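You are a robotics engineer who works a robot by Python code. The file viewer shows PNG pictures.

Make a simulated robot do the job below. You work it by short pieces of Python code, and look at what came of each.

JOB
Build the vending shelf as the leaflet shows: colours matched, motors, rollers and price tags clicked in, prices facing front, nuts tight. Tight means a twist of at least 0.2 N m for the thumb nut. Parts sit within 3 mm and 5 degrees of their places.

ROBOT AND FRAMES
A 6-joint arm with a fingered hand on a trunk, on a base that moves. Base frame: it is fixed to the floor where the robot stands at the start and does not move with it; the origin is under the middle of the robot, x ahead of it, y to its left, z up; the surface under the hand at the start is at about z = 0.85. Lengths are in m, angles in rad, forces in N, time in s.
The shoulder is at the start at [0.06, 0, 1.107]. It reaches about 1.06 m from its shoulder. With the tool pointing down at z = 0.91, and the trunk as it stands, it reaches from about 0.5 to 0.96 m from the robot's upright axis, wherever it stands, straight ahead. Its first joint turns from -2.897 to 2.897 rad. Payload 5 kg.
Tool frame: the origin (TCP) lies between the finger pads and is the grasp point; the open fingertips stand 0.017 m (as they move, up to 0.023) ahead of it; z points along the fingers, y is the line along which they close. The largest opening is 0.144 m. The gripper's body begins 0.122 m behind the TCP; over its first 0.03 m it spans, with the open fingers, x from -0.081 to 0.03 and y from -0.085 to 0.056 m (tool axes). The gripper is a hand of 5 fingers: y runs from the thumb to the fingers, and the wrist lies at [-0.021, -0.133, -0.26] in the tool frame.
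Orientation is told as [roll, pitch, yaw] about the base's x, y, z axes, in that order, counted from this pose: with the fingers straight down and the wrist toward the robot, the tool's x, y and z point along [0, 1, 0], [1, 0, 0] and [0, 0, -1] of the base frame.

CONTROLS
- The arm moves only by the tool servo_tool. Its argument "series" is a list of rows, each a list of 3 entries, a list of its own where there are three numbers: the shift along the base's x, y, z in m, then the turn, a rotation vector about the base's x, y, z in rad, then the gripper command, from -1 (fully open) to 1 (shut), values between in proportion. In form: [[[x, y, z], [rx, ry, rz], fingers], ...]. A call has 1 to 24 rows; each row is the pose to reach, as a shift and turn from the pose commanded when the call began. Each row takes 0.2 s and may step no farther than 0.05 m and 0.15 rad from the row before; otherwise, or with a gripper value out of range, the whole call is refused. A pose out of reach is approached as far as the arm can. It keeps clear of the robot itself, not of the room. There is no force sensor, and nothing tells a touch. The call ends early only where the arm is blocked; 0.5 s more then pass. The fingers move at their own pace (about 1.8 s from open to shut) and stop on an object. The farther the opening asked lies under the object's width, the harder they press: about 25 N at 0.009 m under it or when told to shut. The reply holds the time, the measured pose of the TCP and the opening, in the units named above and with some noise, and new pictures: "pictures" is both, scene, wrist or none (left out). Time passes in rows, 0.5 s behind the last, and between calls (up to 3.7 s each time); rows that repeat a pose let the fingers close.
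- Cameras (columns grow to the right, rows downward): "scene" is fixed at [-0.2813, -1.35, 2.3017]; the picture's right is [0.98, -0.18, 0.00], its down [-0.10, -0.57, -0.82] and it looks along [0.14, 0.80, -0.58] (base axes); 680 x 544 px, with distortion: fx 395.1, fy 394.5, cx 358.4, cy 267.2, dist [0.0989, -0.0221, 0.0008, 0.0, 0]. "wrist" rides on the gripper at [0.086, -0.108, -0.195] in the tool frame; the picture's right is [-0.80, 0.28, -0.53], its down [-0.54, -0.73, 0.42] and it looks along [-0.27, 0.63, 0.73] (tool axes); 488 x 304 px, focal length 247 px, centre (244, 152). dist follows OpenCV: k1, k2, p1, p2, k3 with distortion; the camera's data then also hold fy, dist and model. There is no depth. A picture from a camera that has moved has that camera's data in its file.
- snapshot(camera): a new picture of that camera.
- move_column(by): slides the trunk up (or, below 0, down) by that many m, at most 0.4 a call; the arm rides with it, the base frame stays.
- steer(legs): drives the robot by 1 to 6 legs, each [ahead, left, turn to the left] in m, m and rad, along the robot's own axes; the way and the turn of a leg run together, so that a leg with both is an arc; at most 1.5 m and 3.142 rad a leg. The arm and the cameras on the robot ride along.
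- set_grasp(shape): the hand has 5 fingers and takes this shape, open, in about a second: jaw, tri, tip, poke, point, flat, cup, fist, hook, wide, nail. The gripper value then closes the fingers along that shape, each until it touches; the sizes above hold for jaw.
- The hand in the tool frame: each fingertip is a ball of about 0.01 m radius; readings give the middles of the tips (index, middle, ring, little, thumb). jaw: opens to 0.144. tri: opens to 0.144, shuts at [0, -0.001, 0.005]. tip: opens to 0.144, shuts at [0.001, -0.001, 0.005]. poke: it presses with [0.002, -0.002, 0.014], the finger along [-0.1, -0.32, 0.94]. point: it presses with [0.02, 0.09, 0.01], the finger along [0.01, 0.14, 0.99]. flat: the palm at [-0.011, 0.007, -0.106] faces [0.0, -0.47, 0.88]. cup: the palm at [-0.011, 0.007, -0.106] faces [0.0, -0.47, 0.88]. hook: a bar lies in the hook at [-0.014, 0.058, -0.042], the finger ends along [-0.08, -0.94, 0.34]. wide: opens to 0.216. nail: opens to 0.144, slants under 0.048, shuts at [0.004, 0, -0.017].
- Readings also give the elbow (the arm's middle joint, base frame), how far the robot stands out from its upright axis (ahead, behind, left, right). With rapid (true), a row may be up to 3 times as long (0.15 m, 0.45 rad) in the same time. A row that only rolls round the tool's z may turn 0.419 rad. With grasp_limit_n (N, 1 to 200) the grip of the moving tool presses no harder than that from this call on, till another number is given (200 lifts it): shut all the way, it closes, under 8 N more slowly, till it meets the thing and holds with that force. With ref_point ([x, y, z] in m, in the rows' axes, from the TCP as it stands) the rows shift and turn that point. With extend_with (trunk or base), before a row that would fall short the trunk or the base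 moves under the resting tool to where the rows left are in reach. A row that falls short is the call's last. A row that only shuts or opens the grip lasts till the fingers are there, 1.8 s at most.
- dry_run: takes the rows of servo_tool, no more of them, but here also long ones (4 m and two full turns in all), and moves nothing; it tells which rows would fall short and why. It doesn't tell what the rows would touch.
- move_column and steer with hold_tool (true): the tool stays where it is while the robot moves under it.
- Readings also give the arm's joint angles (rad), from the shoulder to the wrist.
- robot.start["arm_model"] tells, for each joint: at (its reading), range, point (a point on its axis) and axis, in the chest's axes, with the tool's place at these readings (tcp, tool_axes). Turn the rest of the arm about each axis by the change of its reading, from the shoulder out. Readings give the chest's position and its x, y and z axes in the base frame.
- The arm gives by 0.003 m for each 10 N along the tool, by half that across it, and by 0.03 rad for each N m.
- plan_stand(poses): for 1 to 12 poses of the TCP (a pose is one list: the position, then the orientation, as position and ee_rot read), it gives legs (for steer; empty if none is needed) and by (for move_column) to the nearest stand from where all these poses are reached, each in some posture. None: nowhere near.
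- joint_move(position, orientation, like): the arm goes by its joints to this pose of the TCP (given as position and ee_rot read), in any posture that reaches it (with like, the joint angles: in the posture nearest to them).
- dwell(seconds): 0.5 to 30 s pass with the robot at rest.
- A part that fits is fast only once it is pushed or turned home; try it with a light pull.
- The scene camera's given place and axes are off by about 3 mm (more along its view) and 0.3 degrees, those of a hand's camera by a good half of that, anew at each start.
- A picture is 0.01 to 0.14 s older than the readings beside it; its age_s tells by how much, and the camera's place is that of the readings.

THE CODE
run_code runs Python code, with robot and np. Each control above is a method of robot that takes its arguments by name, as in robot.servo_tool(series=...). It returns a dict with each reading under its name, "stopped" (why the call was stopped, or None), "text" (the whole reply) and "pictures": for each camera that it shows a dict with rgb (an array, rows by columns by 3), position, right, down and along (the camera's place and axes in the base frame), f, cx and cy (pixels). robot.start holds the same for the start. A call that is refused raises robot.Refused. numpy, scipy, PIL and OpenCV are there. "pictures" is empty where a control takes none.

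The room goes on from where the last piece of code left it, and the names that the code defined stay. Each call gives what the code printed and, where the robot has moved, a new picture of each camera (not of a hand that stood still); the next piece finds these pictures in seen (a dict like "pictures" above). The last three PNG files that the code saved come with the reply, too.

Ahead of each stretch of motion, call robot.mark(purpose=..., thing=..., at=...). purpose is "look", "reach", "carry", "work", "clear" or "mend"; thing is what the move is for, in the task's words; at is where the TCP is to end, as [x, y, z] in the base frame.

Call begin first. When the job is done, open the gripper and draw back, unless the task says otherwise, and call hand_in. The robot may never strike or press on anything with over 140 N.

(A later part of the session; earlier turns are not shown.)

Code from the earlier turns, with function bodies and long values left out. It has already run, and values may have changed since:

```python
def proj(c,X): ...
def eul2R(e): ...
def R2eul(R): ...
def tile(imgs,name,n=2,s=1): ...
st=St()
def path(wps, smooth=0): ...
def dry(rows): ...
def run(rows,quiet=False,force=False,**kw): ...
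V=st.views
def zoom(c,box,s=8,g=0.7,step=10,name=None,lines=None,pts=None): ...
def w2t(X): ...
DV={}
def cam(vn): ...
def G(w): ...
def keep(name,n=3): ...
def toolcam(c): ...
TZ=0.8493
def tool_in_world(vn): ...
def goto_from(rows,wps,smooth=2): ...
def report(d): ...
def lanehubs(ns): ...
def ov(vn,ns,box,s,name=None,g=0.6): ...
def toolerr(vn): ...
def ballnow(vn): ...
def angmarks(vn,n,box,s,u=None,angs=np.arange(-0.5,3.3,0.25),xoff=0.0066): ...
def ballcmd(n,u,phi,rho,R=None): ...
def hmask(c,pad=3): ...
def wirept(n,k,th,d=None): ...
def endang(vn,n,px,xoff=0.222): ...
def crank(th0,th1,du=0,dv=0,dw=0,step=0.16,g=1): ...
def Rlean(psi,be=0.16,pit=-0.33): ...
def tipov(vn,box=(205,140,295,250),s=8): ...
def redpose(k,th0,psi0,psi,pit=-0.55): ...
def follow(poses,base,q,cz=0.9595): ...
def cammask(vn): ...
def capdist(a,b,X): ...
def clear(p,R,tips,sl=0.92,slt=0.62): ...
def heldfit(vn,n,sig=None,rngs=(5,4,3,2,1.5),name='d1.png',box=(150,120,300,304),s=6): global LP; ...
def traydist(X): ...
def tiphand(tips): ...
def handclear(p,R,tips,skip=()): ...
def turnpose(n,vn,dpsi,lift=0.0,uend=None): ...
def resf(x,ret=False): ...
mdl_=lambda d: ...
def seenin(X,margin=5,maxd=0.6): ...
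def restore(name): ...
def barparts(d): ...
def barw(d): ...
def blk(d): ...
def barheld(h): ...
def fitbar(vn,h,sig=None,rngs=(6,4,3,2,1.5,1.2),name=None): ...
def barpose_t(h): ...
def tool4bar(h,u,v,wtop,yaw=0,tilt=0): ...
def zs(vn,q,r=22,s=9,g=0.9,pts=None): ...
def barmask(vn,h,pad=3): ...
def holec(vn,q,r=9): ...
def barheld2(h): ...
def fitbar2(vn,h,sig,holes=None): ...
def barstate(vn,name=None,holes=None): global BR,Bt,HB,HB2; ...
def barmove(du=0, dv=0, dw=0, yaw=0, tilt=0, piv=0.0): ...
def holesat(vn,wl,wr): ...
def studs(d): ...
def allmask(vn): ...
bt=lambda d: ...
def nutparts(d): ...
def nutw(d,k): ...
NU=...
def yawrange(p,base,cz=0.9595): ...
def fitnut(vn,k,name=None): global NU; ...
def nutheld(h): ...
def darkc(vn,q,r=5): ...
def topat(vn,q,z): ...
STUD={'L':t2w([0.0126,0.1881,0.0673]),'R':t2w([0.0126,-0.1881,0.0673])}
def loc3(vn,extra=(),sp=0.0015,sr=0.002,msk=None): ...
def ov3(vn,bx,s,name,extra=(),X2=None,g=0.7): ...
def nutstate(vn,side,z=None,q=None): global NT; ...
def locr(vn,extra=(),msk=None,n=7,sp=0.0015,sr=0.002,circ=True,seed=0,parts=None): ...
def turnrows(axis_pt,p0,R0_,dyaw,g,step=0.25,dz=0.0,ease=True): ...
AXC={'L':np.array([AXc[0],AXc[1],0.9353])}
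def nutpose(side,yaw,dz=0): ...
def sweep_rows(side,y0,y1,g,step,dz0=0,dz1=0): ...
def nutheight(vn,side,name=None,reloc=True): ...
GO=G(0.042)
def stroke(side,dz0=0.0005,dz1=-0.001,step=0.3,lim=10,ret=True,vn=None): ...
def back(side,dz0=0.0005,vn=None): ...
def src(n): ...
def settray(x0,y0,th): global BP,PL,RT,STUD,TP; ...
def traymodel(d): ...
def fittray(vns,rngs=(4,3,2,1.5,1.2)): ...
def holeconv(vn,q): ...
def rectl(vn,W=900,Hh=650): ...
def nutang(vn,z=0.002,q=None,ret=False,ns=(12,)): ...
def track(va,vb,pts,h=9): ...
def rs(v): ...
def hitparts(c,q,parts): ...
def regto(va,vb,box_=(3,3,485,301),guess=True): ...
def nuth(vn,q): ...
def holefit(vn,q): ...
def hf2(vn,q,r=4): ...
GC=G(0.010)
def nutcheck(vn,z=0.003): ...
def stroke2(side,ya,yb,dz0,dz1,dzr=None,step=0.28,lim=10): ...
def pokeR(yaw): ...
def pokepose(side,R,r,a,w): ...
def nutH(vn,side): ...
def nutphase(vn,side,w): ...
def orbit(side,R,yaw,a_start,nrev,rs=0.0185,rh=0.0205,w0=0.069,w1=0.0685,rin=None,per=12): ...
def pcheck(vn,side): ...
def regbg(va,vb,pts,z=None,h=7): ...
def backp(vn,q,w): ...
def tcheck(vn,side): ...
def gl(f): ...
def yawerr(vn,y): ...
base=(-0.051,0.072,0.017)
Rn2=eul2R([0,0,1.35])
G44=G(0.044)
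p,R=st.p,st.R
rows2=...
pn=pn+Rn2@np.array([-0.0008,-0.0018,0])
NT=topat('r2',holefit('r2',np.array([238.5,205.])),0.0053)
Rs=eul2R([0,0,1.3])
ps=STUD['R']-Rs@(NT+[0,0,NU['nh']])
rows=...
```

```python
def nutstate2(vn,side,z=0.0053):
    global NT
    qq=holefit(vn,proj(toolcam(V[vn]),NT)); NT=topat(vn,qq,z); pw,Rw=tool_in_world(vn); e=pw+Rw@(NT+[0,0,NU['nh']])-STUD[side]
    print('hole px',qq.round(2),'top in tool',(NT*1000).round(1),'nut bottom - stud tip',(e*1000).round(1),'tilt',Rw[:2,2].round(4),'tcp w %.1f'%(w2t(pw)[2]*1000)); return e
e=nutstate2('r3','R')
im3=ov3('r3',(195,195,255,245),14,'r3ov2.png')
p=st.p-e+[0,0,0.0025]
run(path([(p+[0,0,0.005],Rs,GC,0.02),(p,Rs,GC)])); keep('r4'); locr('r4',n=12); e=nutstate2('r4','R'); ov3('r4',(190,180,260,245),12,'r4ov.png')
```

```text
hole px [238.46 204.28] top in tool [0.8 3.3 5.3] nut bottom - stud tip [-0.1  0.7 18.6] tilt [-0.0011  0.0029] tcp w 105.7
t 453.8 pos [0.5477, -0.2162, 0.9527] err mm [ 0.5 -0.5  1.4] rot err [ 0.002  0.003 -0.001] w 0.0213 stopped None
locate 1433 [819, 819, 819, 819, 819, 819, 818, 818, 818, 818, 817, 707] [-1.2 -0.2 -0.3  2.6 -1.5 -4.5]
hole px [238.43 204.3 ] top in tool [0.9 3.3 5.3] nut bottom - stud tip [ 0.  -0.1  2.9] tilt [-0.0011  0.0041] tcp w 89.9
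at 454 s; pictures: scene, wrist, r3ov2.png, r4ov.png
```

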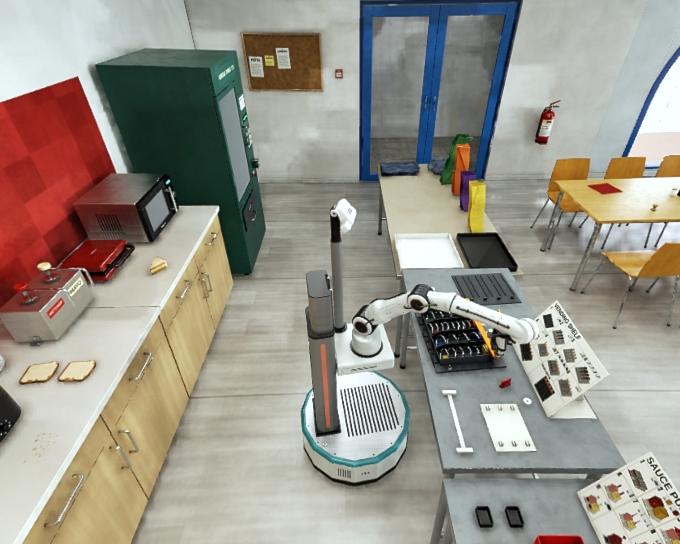

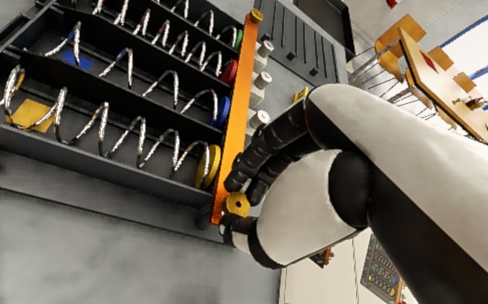

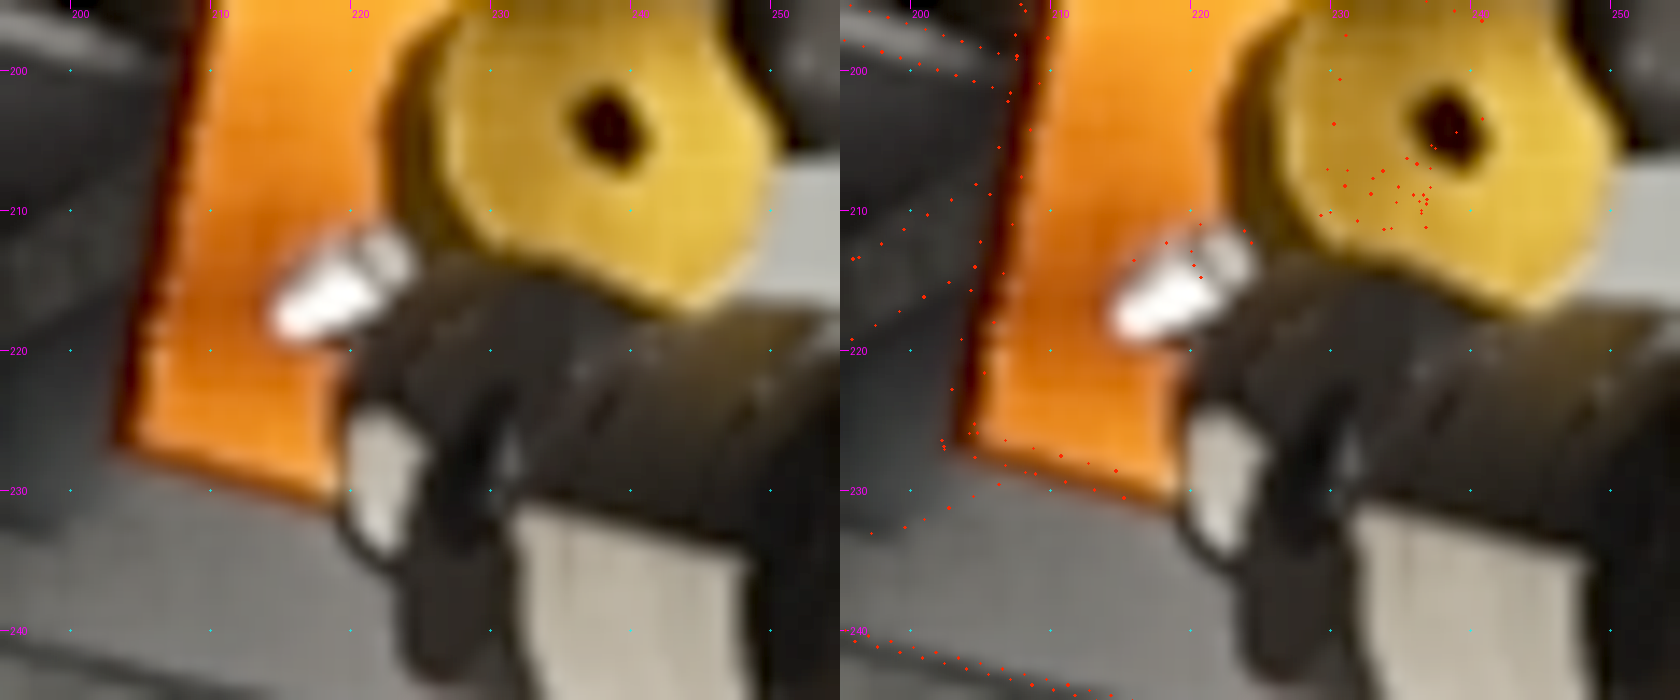

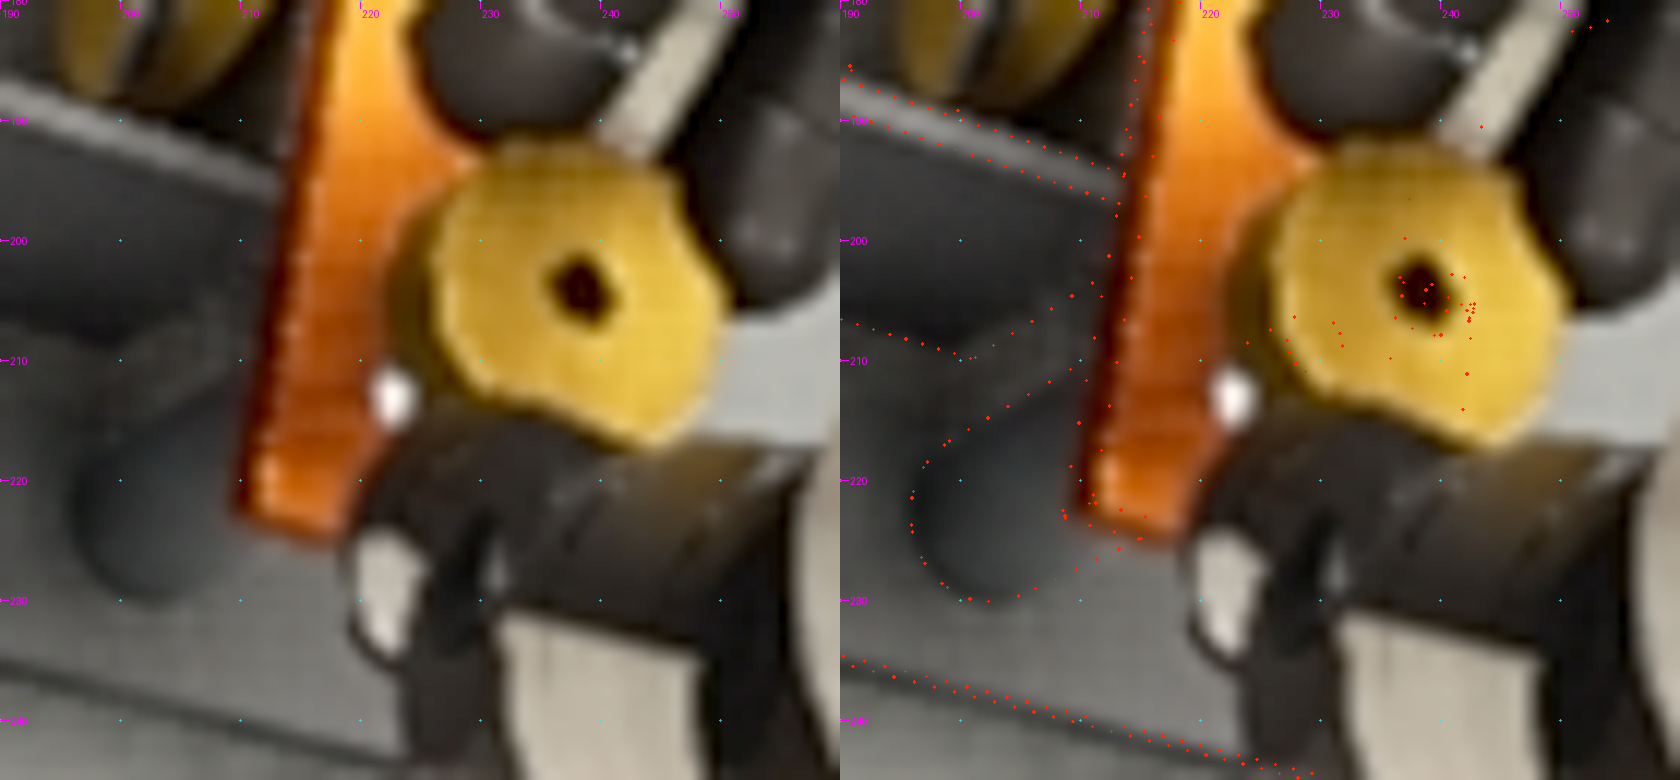

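```python
Xs_=backp('r3',(222.5,213.3),0.0673); ds=Xs_-STUD['R']; print(proj(cam('r3'),STUD['R']),(ds*1000).round(2))
p=st.p-np.r_[e[:2]-0.6*ds[:2],0]
rows=[(p+[0,0,-dz],Rs,GC) for dz in (0.002,0.005,0.008,0.0105)]
run(rows); keep('r5'); locr('r5',n=12); e=nutstate2('r5','R'); print(nutH('r5','R'))
zoom(V['r5'],(190,170,270,245),11,0.7,name='r5z.png')
```

```text
[222.4296 213.3263] [0.08 0.05 0.  ]
t 455.1 pos [0.5488, -0.2151, 0.941] err mm [1.6 0.5 0.2] rot err [ 0.002  0.003 -0.001] w 0.0204 stopped None
locate 1372 [777, 776, 776, 775, 775, 775, 774, 774, 774, 772, 668, 662] [ 0.1 -0.6 -0.8  3.5 -0.4 -2.3]
hole px [238.55 204.77] top in tool [0.6 2.9 5.3] nut bottom - stud tip [ 0.5  0.7 -7.4] tilt [0.0002 0.0042] tcp w 79.7
(array([238.55, 204.77]), np.float64(75.5), np.float64(0.28))
at 455 s; pictures: scene, wrist, r5z.png
```

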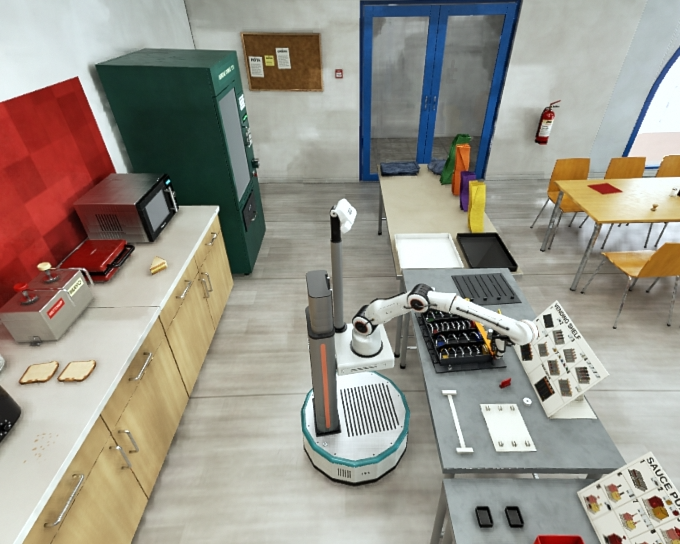

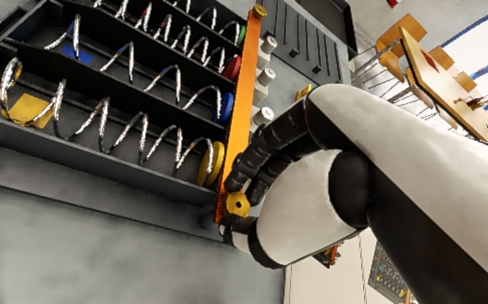

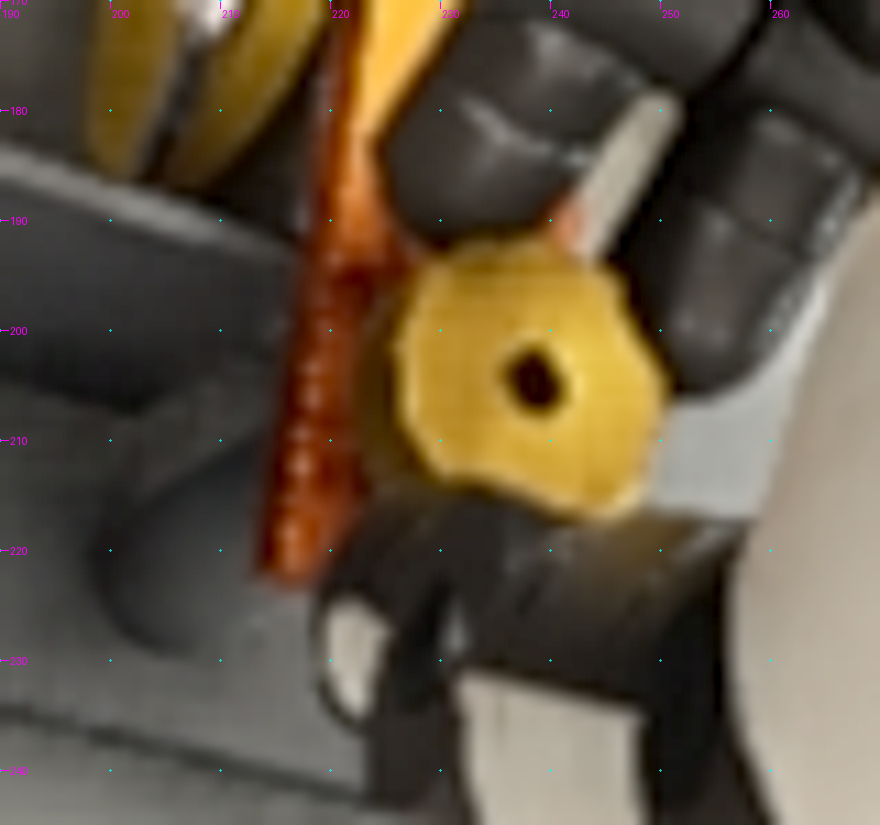

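```python
ECC=np.array([0.0007,0.0023,0]); AXC['R']=np.array([STUD['R'][0]-0.0005,STUD['R'][1]-0.0010,0.9353])
print(nutpose('R',1.3,0.0035)[0],st.p)
rows=[nutpose('R',1.3,0.0037)+(GC,)]+sweep_rows('R',1.3,-2.7,GC,0.28,0.0037,0.0033)
robot.mark(purpose='work',thing='thumb nut',at=[float(x) for x in rows[-1][0]])
run(rows,force=True,grasp_limit_n=10)
def scheck(vn,side):
    keep(vn); locr(vn,n=10); pw,Rw=tool_in_world(vn); h=nutH(vn,side); X=STUD[side]+[0,0,h[1]/1000-0.0673]
    print(vn,h,'nut in tool',((X-pw)@Rw*1000).round(1),'true-cmd',((pw-st.p)*1000).round(1),'tcp w %.1f'%(w2t(pw)[2]*1000),'rot',yawerr(vn,R2eul(st.R)[2])[0],(np.array(st.r['fingertips'])[[0,1,4]]*1000).round(0).tolist()); return h
scheck('r6','R'); ov3('r6',(150,130,300,280),6,'r6ov.png')
```

```text
[ 0.5467 -0.2151  0.9388] [ 0.5472 -0.2156  0.9408]
t 459.3 pos [0.5507, -0.212, 0.9405] err mm [ 2.3 -1.   1.9] rot err [-0.004 -0.001 -0.002] w 0.0199 stopped None
locate 380 [161, 160, 158, 157, 156, 156, 155, 155, 147, 136] [-1.8 -0.6  0.9 -2.   0.5 -0.6]
r6 (array([238.4 , 203.75]), np.float64(77.2), np.float64(0.98)) nut in tool [1.6 1.6 2.4] true-cmd [-0.5  1.5  1.3] tcp w 79.6 rot [-2.4 -0.9 -2.6] [[12.0, 18.0, 6.0], [-12.0, 17.0, 4.0], [2.0, -19.0, 3.0]]
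at 459 s; pictures: scene, wrist, r6ov.png
```

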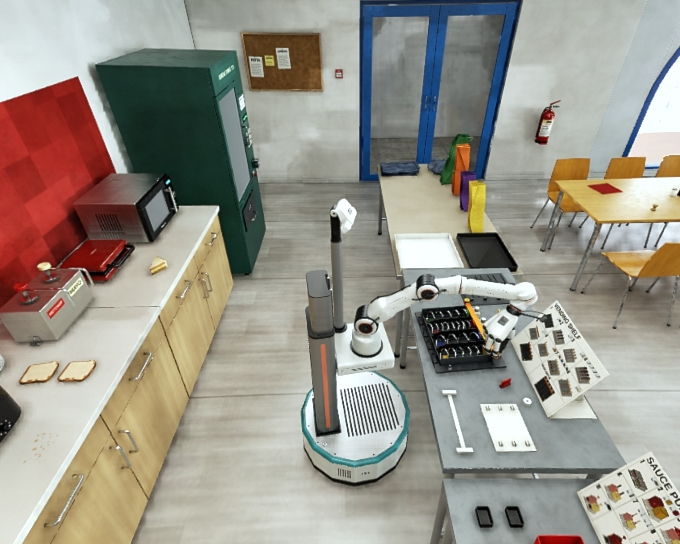

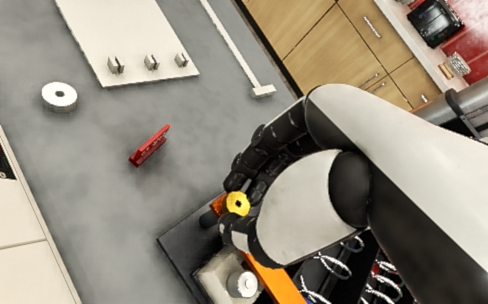

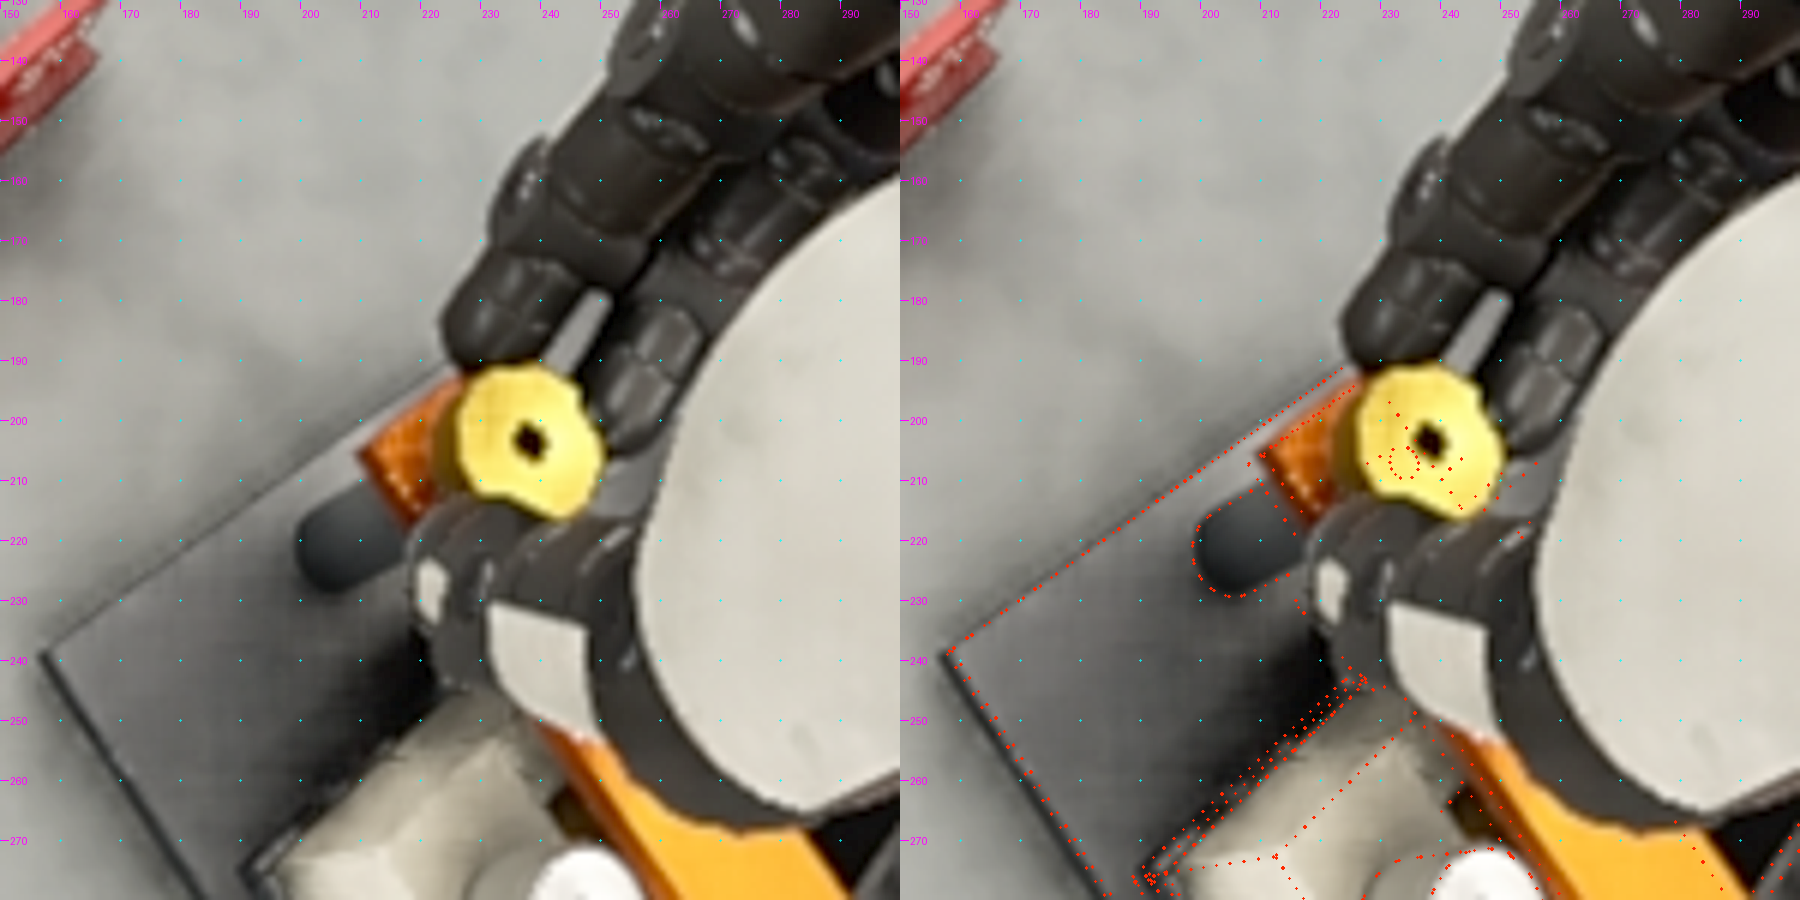

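```python
def ret(side,ya,dz):
    y0=R2eul(st.R)[2]; run([(st.p,st.R,GO)]+sweep_rows(side,y0,ya,GO,0.36,dz,dz),force=True)
def fwd(side,ya,yb,dz0,dz1,lim=10,g=None,step=0.28,nclose=2):
    g=GC if g is None else g; p,R=nutpose(side,ya,dz0)
    robot.mark(purpose='work',thing='thumb nut',at=[float(x) for x in nutpose(side,yb,dz1)[0]])
    run([(p,R,g)]*nclose+sweep_rows(side,ya,yb,g,step,dz0,dz1),force=True,grasp_limit_n=lim)
ret('R',1.3,0.0035); scheck('r7','R'); ov3('r7',(170,150,290,260),7,'r7ov.png')
```

```text
t 465.0 pos [0.548, -0.2157, 0.9381] err mm [ 1.3 -0.6 -0.7] rot err [ 0.008 -0.002 -0.002] w 0.043 stopped None
locate 1364 [794, 794, 793, 793, 793, 793, 793, 744, 697, 444] [-1.6  1.  -1.4  3.   0.  -2.8]
r7 (array([240.15, 203.7 ]), np.float64(74.9), np.float64(0.16)) nut in tool [1.  2.5 1.3] true-cmd [ 0.7  0.7 -2.3] tcp w 76.2 rot [ 9.  -3.9 -5.4] [[12.0, 31.0, 6.0], [-12.0, 31.0, 5.0], [0.0, -32.0, 3.0]]
at 465 s; pictures: scene, wrist, r7ov.png
```

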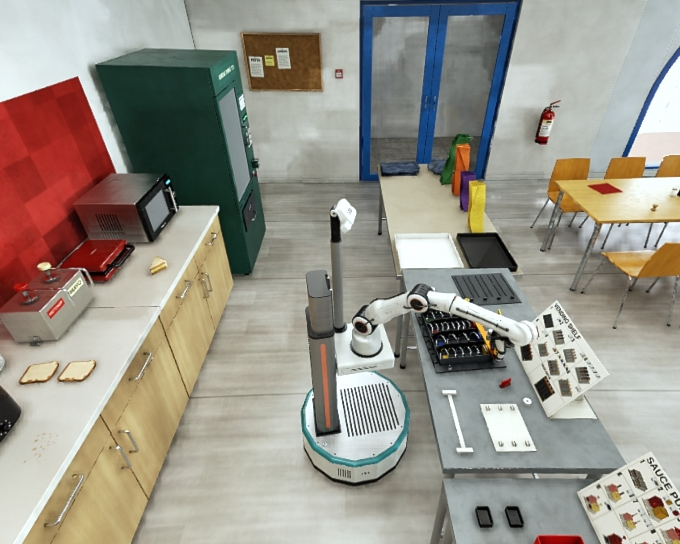

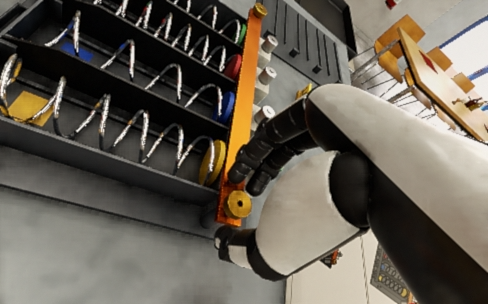

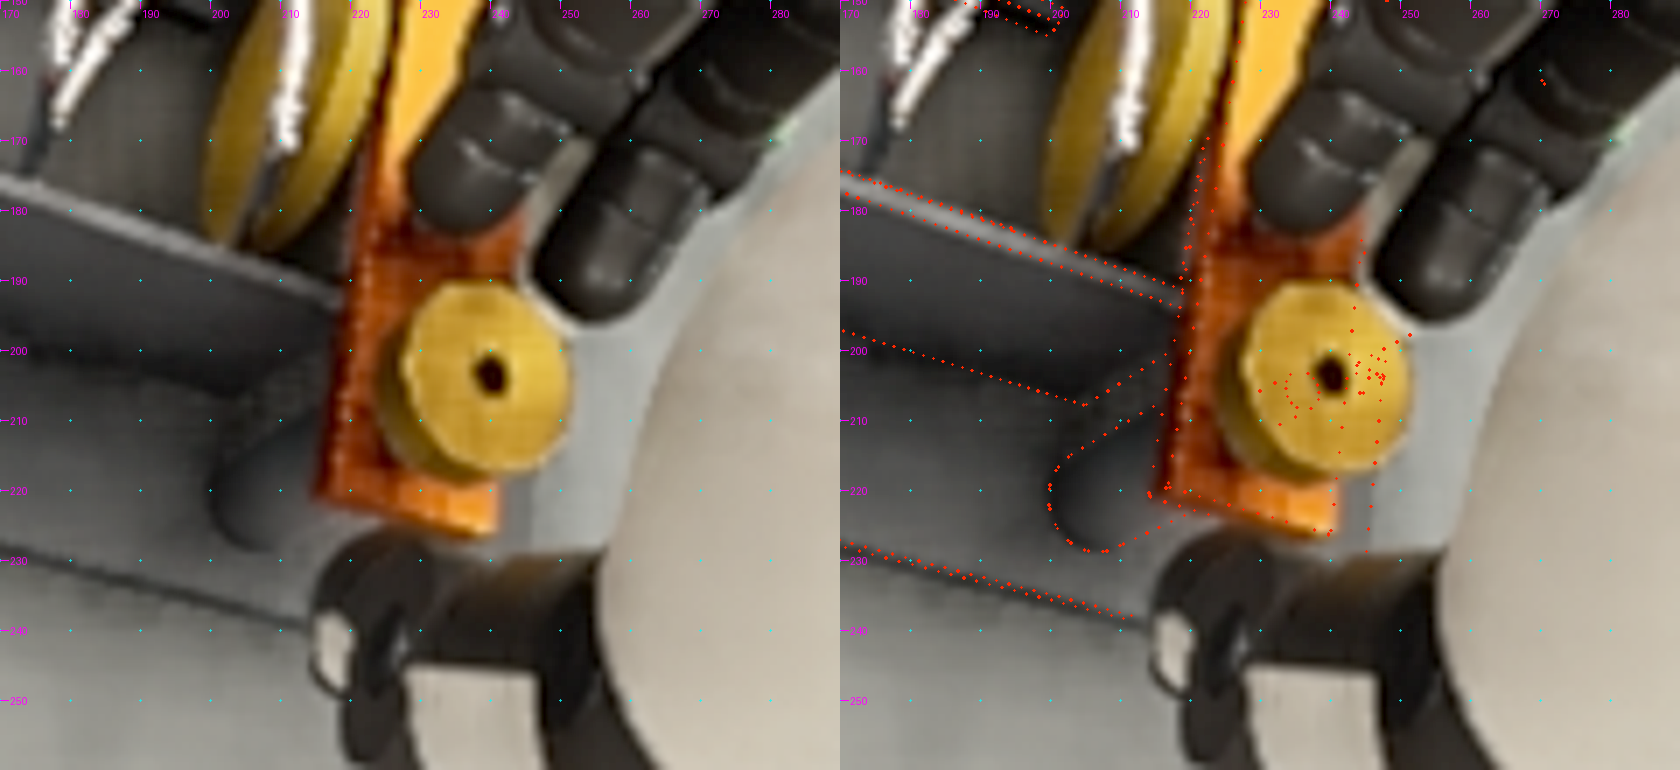

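```python
def cycle(side,tag,ya=1.3,yb=-2.7,dz=0.0042,lim=10,g=None):
    fwd(side,ya,yb,dz,dz-0.0005,lim,g); keep(tag+'e'); q=holefit(tag+'e',np.array([238.5,204.5])); print(tag+'e',q.round(1),(np.array(st.r['fingertips'])[[0,1,4]]*1000).round(0).tolist())
    if not np.linalg.norm(q-[238.5,204.8])<2.8: raise RuntimeError('nut off centre')
    ret(side,ya,dz); return scheck(tag,side)
cycle('R','r8'); cycle('R','r9')
tile([zoom(V[v],(200,170,270,240),8,0.8) for v in('r8e','r8','r9e','r9')],'r9z.png',4)
```

```text
t 470.0 pos [0.5492, -0.2118, 0.9386] err mm [ 0.8 -0.8 -0.4] rot err [-0.004 -0.001  0.   ] w 0.018 stopped None
r8e [238.7 204.3] [[13.0, 17.0, 5.0], [-12.0, 17.0, 4.0], [-0.0, -20.0, 4.0]]
t 474.9 pos [0.5478, -0.2146, 0.9397] err mm [1.1 0.5 0.2] rot err [ 0.006 -0.004 -0.001] w 0.0434 stopped None
locate 1363 [786, 786, 785, 785, 785, 785, 784, 784, 783, 773] [-1.3 -0.2 -0.8  3.8 -1.4 -0.9]
r8 (array([239.73, 204.49]), np.float64(74.55), np.float64(0.15)) nut in tool [0.6 2.1 2.5] true-cmd [ 0.5  1.1 -2.2] tcp w 77.0 rot [ 7.4 -5.3 -3.9] [[12.0, 31.0, 6.0], [-13.0, 31.0, 6.0], [-0.0, -32.0, 4.0]]
t 480.2 pos [0.5496, -0.2125, 0.9398] err mm [ 1.2 -1.5  0.8] rot err [-0.003  0.002 -0.003] w 0.0157 stopped None
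r9e [238.4 204.8] [[12.0, 16.0, 6.0], [-12.0, 18.0, 5.0], [-0.0, -20.0, 4.0]]
t 485.1 pos [0.548, -0.2163, 0.9395] err mm [ 1.3 -1.2  0. ] rot err [ 0.005 -0.004 -0.001] w 0.0423 stopped None
locate 1371 [784, 784, 784, 783, 783, 783, 783, 782, 781, 762] [-1.2  0.  -1.3  3.7 -0.8 -2.4]
r9 (array([238.9 , 203.95]), np.float64(73.9), np.float64(0.21)) nut in tool [0.7 3.3 4.4] true-cmd [ 0.2  0.  -0.9] tcp w 78.3 rot [ 6.1 -5.9 -4.5] [[12.0, 31.0, 6.0], [-12.0, 32.0, 5.0], [1.0, -32.0, 4.0]]
at 485 s; pictures: scene, wrist
```

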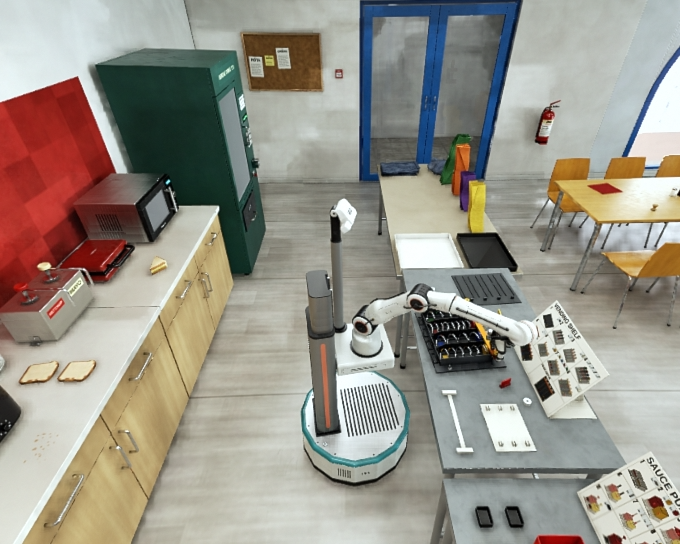

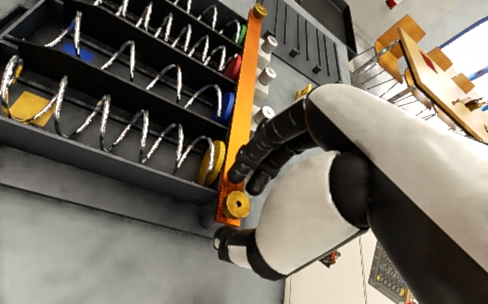

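```python
cycle('R','r10',dz=0.0038); cycle('R','r11',dz=0.0036)
tile([zoom(V[v],(200,170,270,240),6,0.8) for v in('r10e','r10','r11e','r11')],'r11z.png',4)
for v in('r7','r9','r11'):
    c=cam(v); ws=np.linspace(0.064,0.080,161); uv=proj(c,np.array([STUD['L']+[0,0,w-0.0673] for w in ws])); q=hf2(v,uv[70],2); d=np.linalg.norm(uv-q,axis=1); print(v,q,ws[d.argmin()],d.min())
```

```text
t 490.4 pos [0.5501, -0.212, 0.9381] err mm [ 1.7 -1.  -0.5] rot err [-0.006  0.004 -0.001] w 0.015 stopped None
r10e [238.  204.6] [[13.0, 16.0, 6.0], [-14.0, 18.0, 5.0], [-0.0, -20.0, 3.0]]
t 495.8 pos [0.5477, -0.2143, 0.9378] err mm [ 1.   0.8 -1.3] rot err [ 0.009 -0.     0.001] w 0.0414 stopped None
locate 1379 [791, 791, 790, 790, 790, 789, 786, 691, 685, 684] [-2.  -1.4 -0.1  4.5 -0.2 -3.4]
r10 (array([238.93, 205.35]), np.float64(73.2), np.float64(0.07)) nut in tool [0.6 1.7 3.9] true-cmd [ 0.5  1.5 -1.7] tcp w 77.1 rot [10.8 -0.6 -2.8] [[13.0, 31.0, 6.0], [-12.0, 32.0, 6.0], [-0.0, -33.0, 4.0]]
t 501.0 pos [0.5498, -0.2125, 0.9391] err mm [ 1.4 -1.5  0.7] rot err [-0.004 -0.001 -0.004] w 0.0165 stopped None
r11e [237.8 204.7] [[12.0, 18.0, 6.0], [-13.0, 17.0, 5.0], [2.0, -20.0, 4.0]]
t 506.1 pos [0.55, -0.2133, 0.9398] err mm [3.3 1.8 0.9] rot err [ 0.002 -0.004 -0.002] w 0.0426 stopped None
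locate 1379 [791, 790, 790, 790, 789, 789, 789, 789, 787, 674] [-1.   0.1 -1.2  3.4 -1.6 -2.5]
r11 (array([238.09, 205.46]), np.float64(72.65), np.float64(0.15)) nut in tool [0.6 2.1 5.6] true-cmd [ 0.4  1.2 -0.4] tcp w 78.2 rot [ 5.4 -6.2 -6.8] [[13.0, 30.0, 6.0], [-12.0, 32.0, 5.0], [0.0, -32.0, 5.0]]
r7 [261.329    9.1616] 0.0714 0.5103228714836661
r9 [260.7278   9.7278] 0.0707 0.021142587748157315
r11 [260.5467   9.5949] 0.0709 0.1779103407606228
at 506 s; pictures: scene, wrist, r11z.png
```

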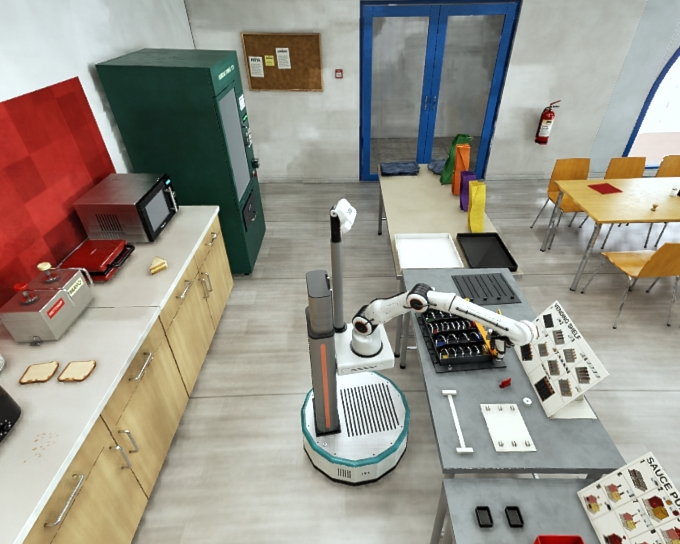

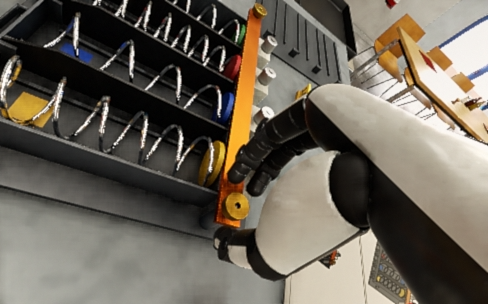

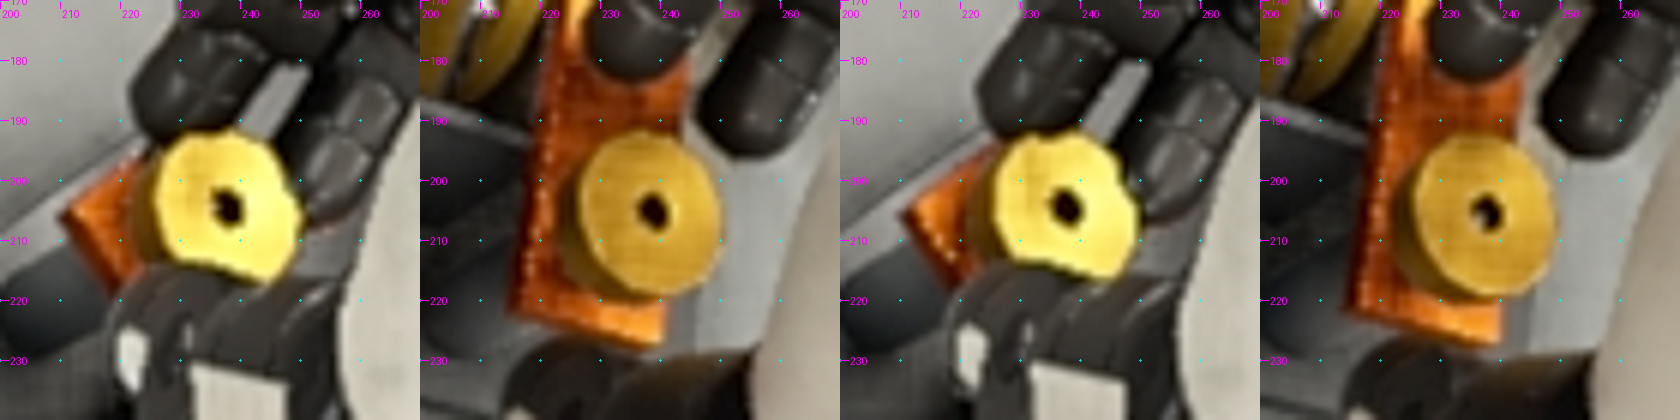

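```python
fwd('R',1.3,-2.7,0.0033,0.003,lim=6,nclose=3); keep('r12e'); q=holefit('r12e',np.array([238.,205])); print(q.round(1),(np.array(st.r['fingertips'])[[0,1,4]]*1000).round(1).tolist())
tile([zoom(V[v],(200,170,270,240),10,0.8) for v in('r11e','r12e')],'r12z.png',2)
```

```text
t 511.4 pos [0.5504, -0.2127, 0.94] err mm [ 2.  -1.7  1.7] rot err [-0.004  0.001 -0.002] w 0.0202 stopped None
[237.5 205. ] [[12.5, 17.8, 5.4], [-12.9, 18.0, 5.2], [-0.1, -20.4, 3.4]]
at 511 s; pictures: scene, wrist, r12z.png
```

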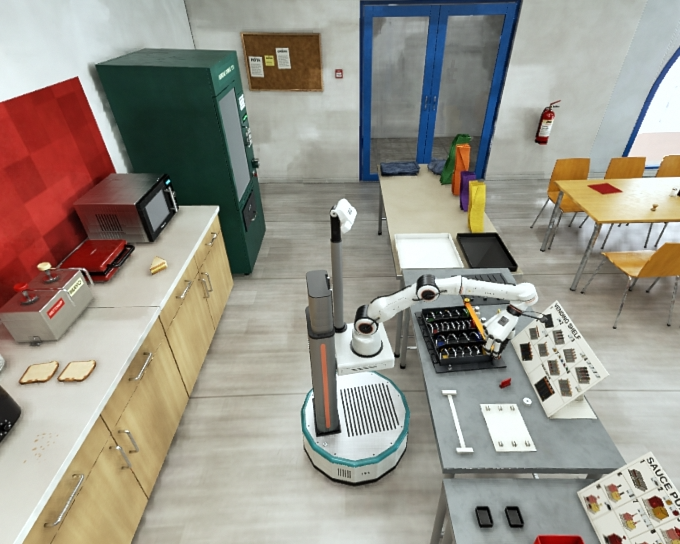

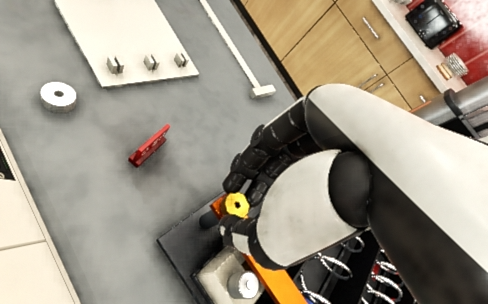

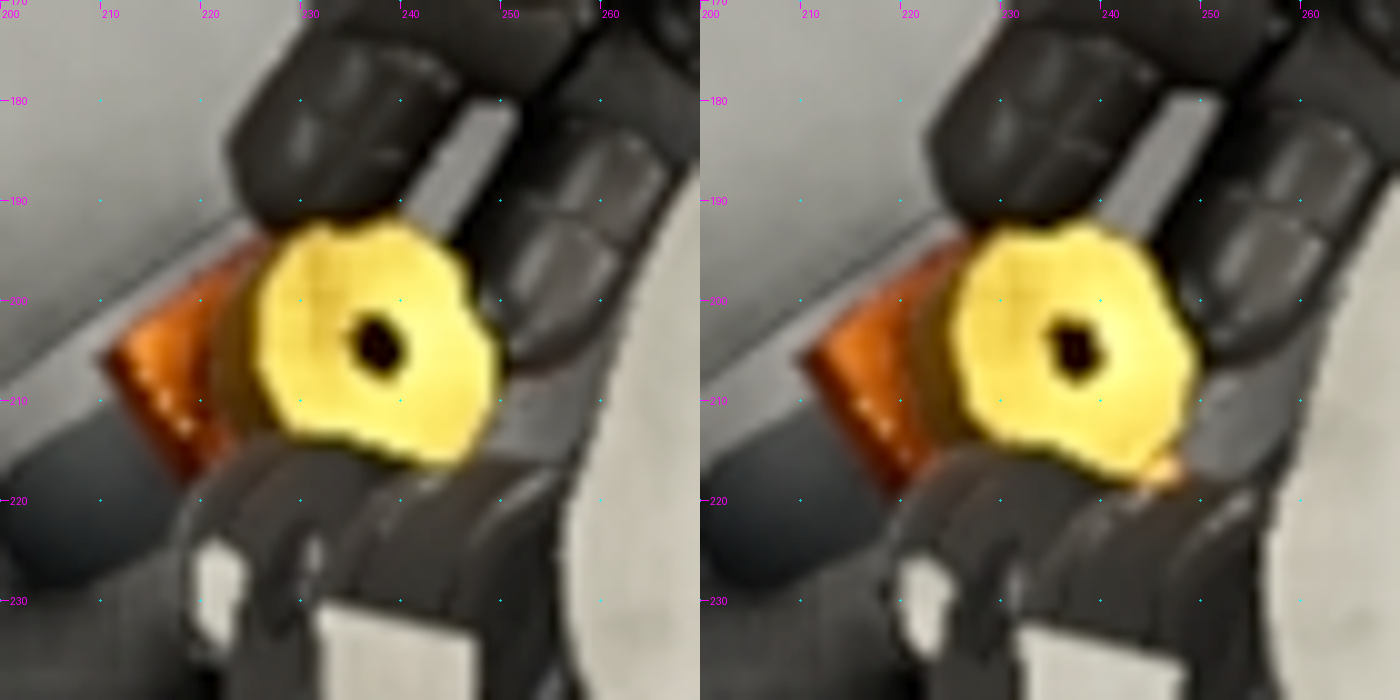

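```python
ret('R',1.3,0.0033); scheck('r12','R')
def half(tag,ya,yb,dz0,dz1,nclose=0,lim=6):
    fwd('R',ya,yb,dz0,dz1,lim=lim,nclose=nclose,step=0.26); keep(tag); q=holefit(tag,np.array([238.,205])); tp=(np.array(st.r['fingertips'])[[0,1,4]]*1000).round(1); print(tag,q.round(1),tp.tolist(),nutang(tag,0.005,q)[0][1:3]); return q,tp
q,tp=half('r13a',1.3,-0.6,0.003,0.003,3)
tile([zoom(V[v],(200,170,270,240),10,0.8) for v in('r12','r13a')],'r13z.png',2)
```

```text
t 516.1 pos [0.5481, -0.2161, 0.9387] err mm [ 1.4 -1.   0.1] rot err [ 0.003 -0.007 -0.001] w 0.0416 stopped None
locate 1365 [779, 779, 779, 779, 779, 778, 777, 673, 620, 426] [-1.7 -1.5 -1.4  3.  -1.  -1.3]
r12 (array([238.09, 204.53]), np.float64(71.9), np.float64(0.27)) nut in tool [1.  2.6 5.2] true-cmd [ 0.6  0.6 -1.2] tcp w 77.1 rot [ 5.7 -7.1 -3.8] [[12.0, 32.0, 6.0], [-13.0, 31.0, 4.0], [0.0, -33.0, 5.0]]
t 519.7 pos [0.546, -0.2101, 0.9376] err mm [ 1.7  1.8 -0.7] rot err [-0.    -0.006  0.001] w 0.0184 stopped None
r13a [239.2 203.4] [[12.6, 20.0, 6.8], [-12.8, 19.3, 6.7], [0.2, -18.4, 4.2]] (np.float64(0.23), np.float64(19.5))
at 520 s; pictures: scene, wrist, r13z.png
```

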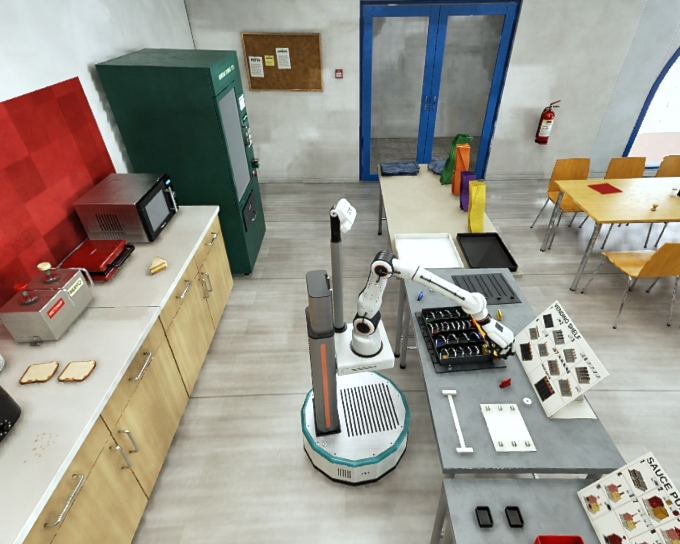

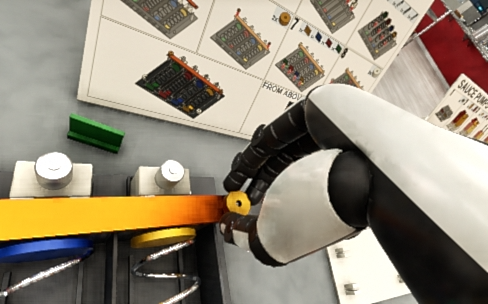

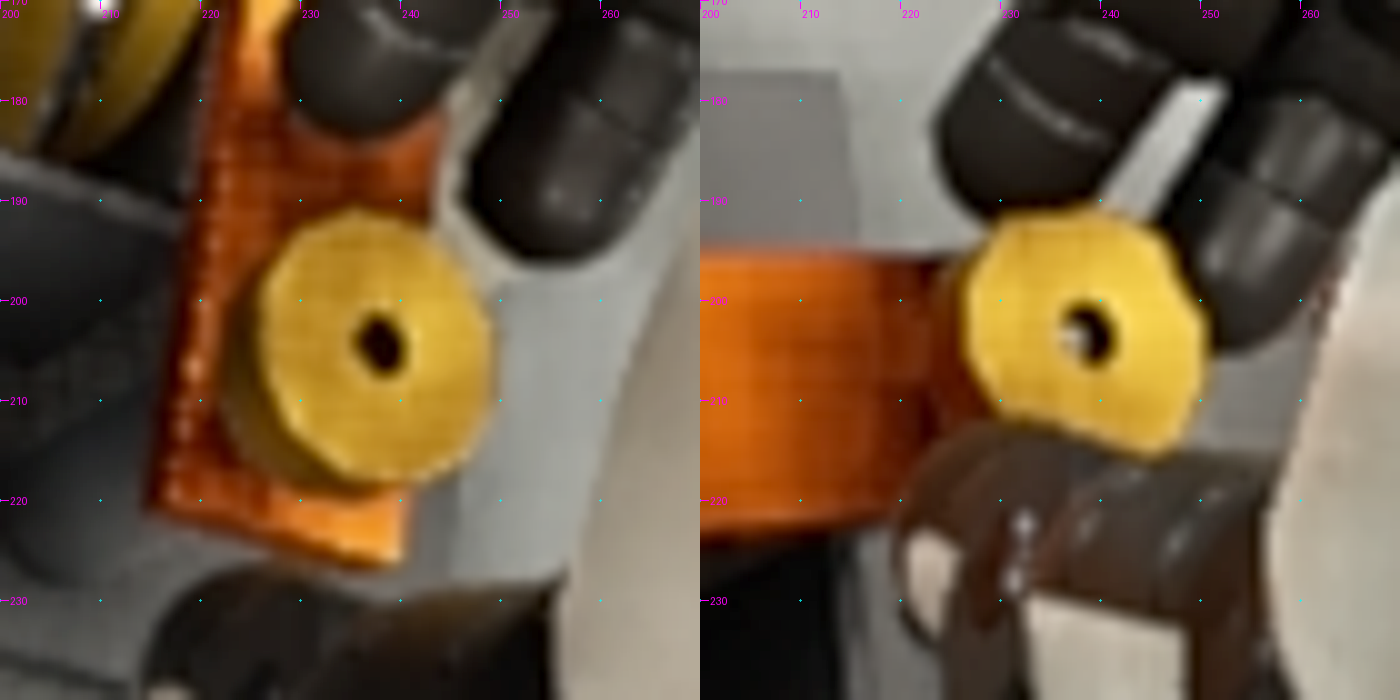

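```python
q,tp=half('r13e',-0.6,-2.7,0.0033,0.003,0)
tile([zoom(V[v],(200,170,270,240),10,0.8) for v in('r12e','r13e')],'r13ez.png',2)
```

```text
t 522.1 pos [0.5502, -0.211, 0.9397] err mm [1.8 0.  1.4] rot err [-0.006 -0.002 -0.006] w 0.0175 stopped None
r13e [235.9 204.5] [[13.1, 19.4, 4.8], [-12.0, 18.1, 5.3], [0.4, -18.7, 3.3]] (np.float64(0.233), np.float64(21.8))
at 522 s; pictures: scene, wrist, r13ez.png
```

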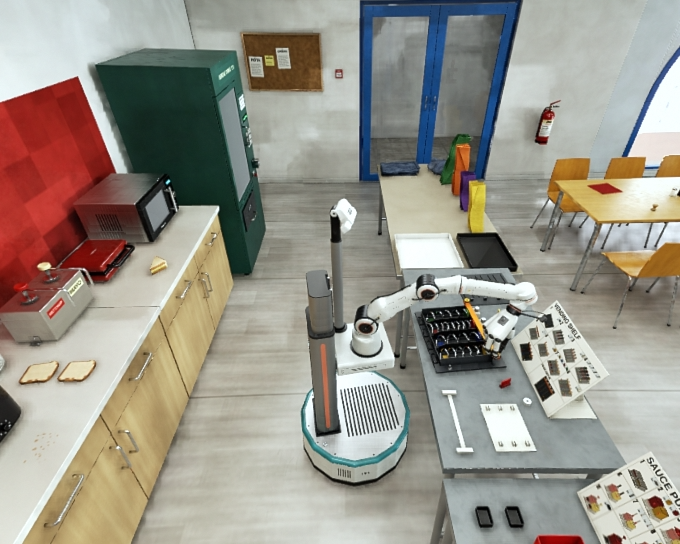

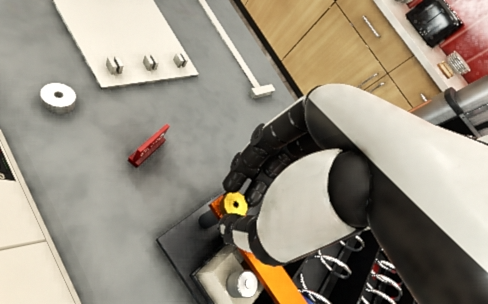

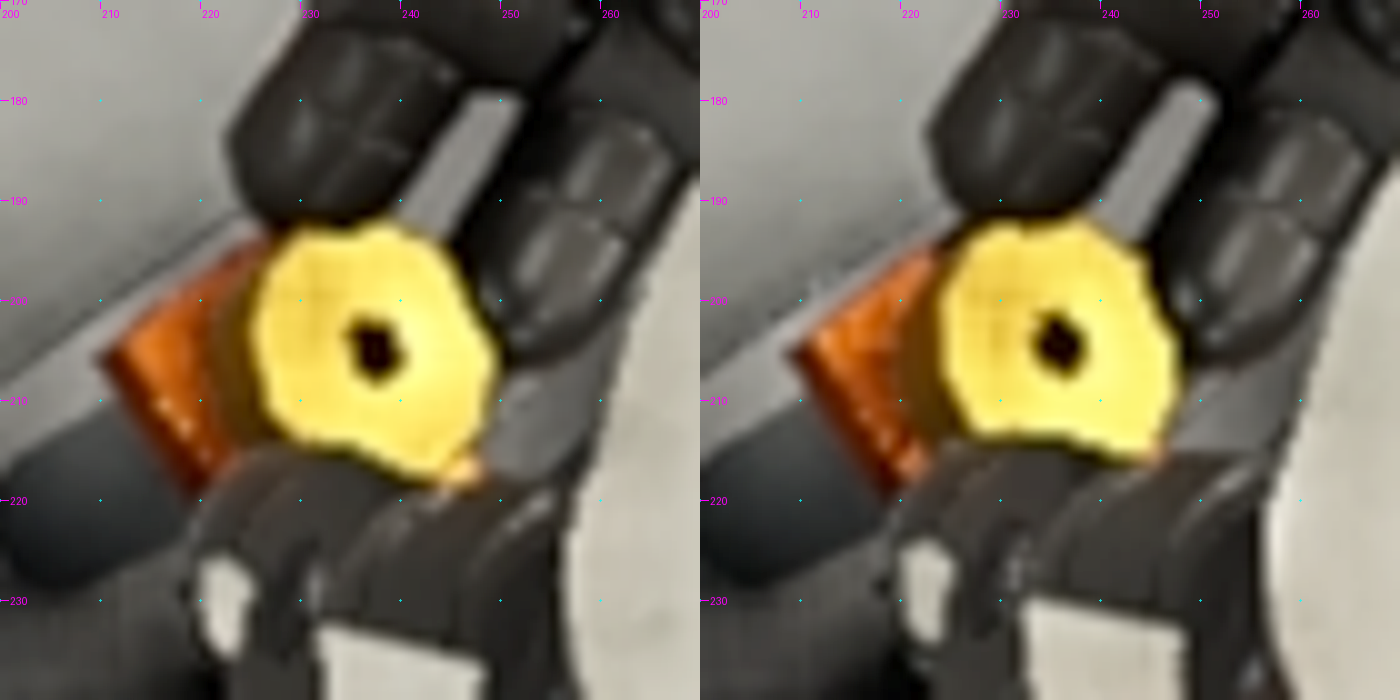

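```python
ret('R',1.3,0.0033); scheck('r13','R'); print(nutang('r13',0.005,holefit('r13',np.array([238.,205])))[0][1:3])
p,R=nutpose('R',1.3,0.0005); run([(p,R,GO)],force=True,quiet=True)
q,tp=half('r14a',1.3,0.4,0.0005,0.0005,3)
tile([zoom(V[v],(200,170,270,240),10,0.8) for v in('r13','r14a')],'r14z.png',2)
```

```text
t 527.0 pos [0.5486, -0.2157, 0.9386] err mm [ 1.9 -0.6  0. ] rot err [-0.001 -0.007 -0.001] w 0.042 stopped None
locate 1370 [779, 779, 779, 779, 778, 777, 776, 776, 770, 673] [-0.7  0.1 -1.3  4.  -2.2 -2.3]
r13 (array([238.69, 205.44]), np.float64(72.55), np.float64(0.01)) nut in tool [0.8 1.6 3.9] true-cmd [ 0.8  1.7 -1.9] tcp w 76.4 rot [ 2.6 -7.9 -3.2] [[12.0, 31.0, 5.0], [-12.0, 32.0, 5.0], [1.0, -34.0, 5.0]]
(np.float64(0.146), np.float64(10.1))
t 530.3 pos [0.5448, -0.2125, 0.9364] err mm [0.1 1.7 0.6] rot err [ 0.007 -0.003 -0.002] w 0.0187 stopped None
r14a [241.2 204.7] [[11.8, 16.7, 4.4], [-12.2, 21.7, 6.8], [-1.3, -19.4, 3.3]] (np.float64(0.249), np.float64(17.2))
at 530 s; pictures: scene, wrist, r14z.png
```

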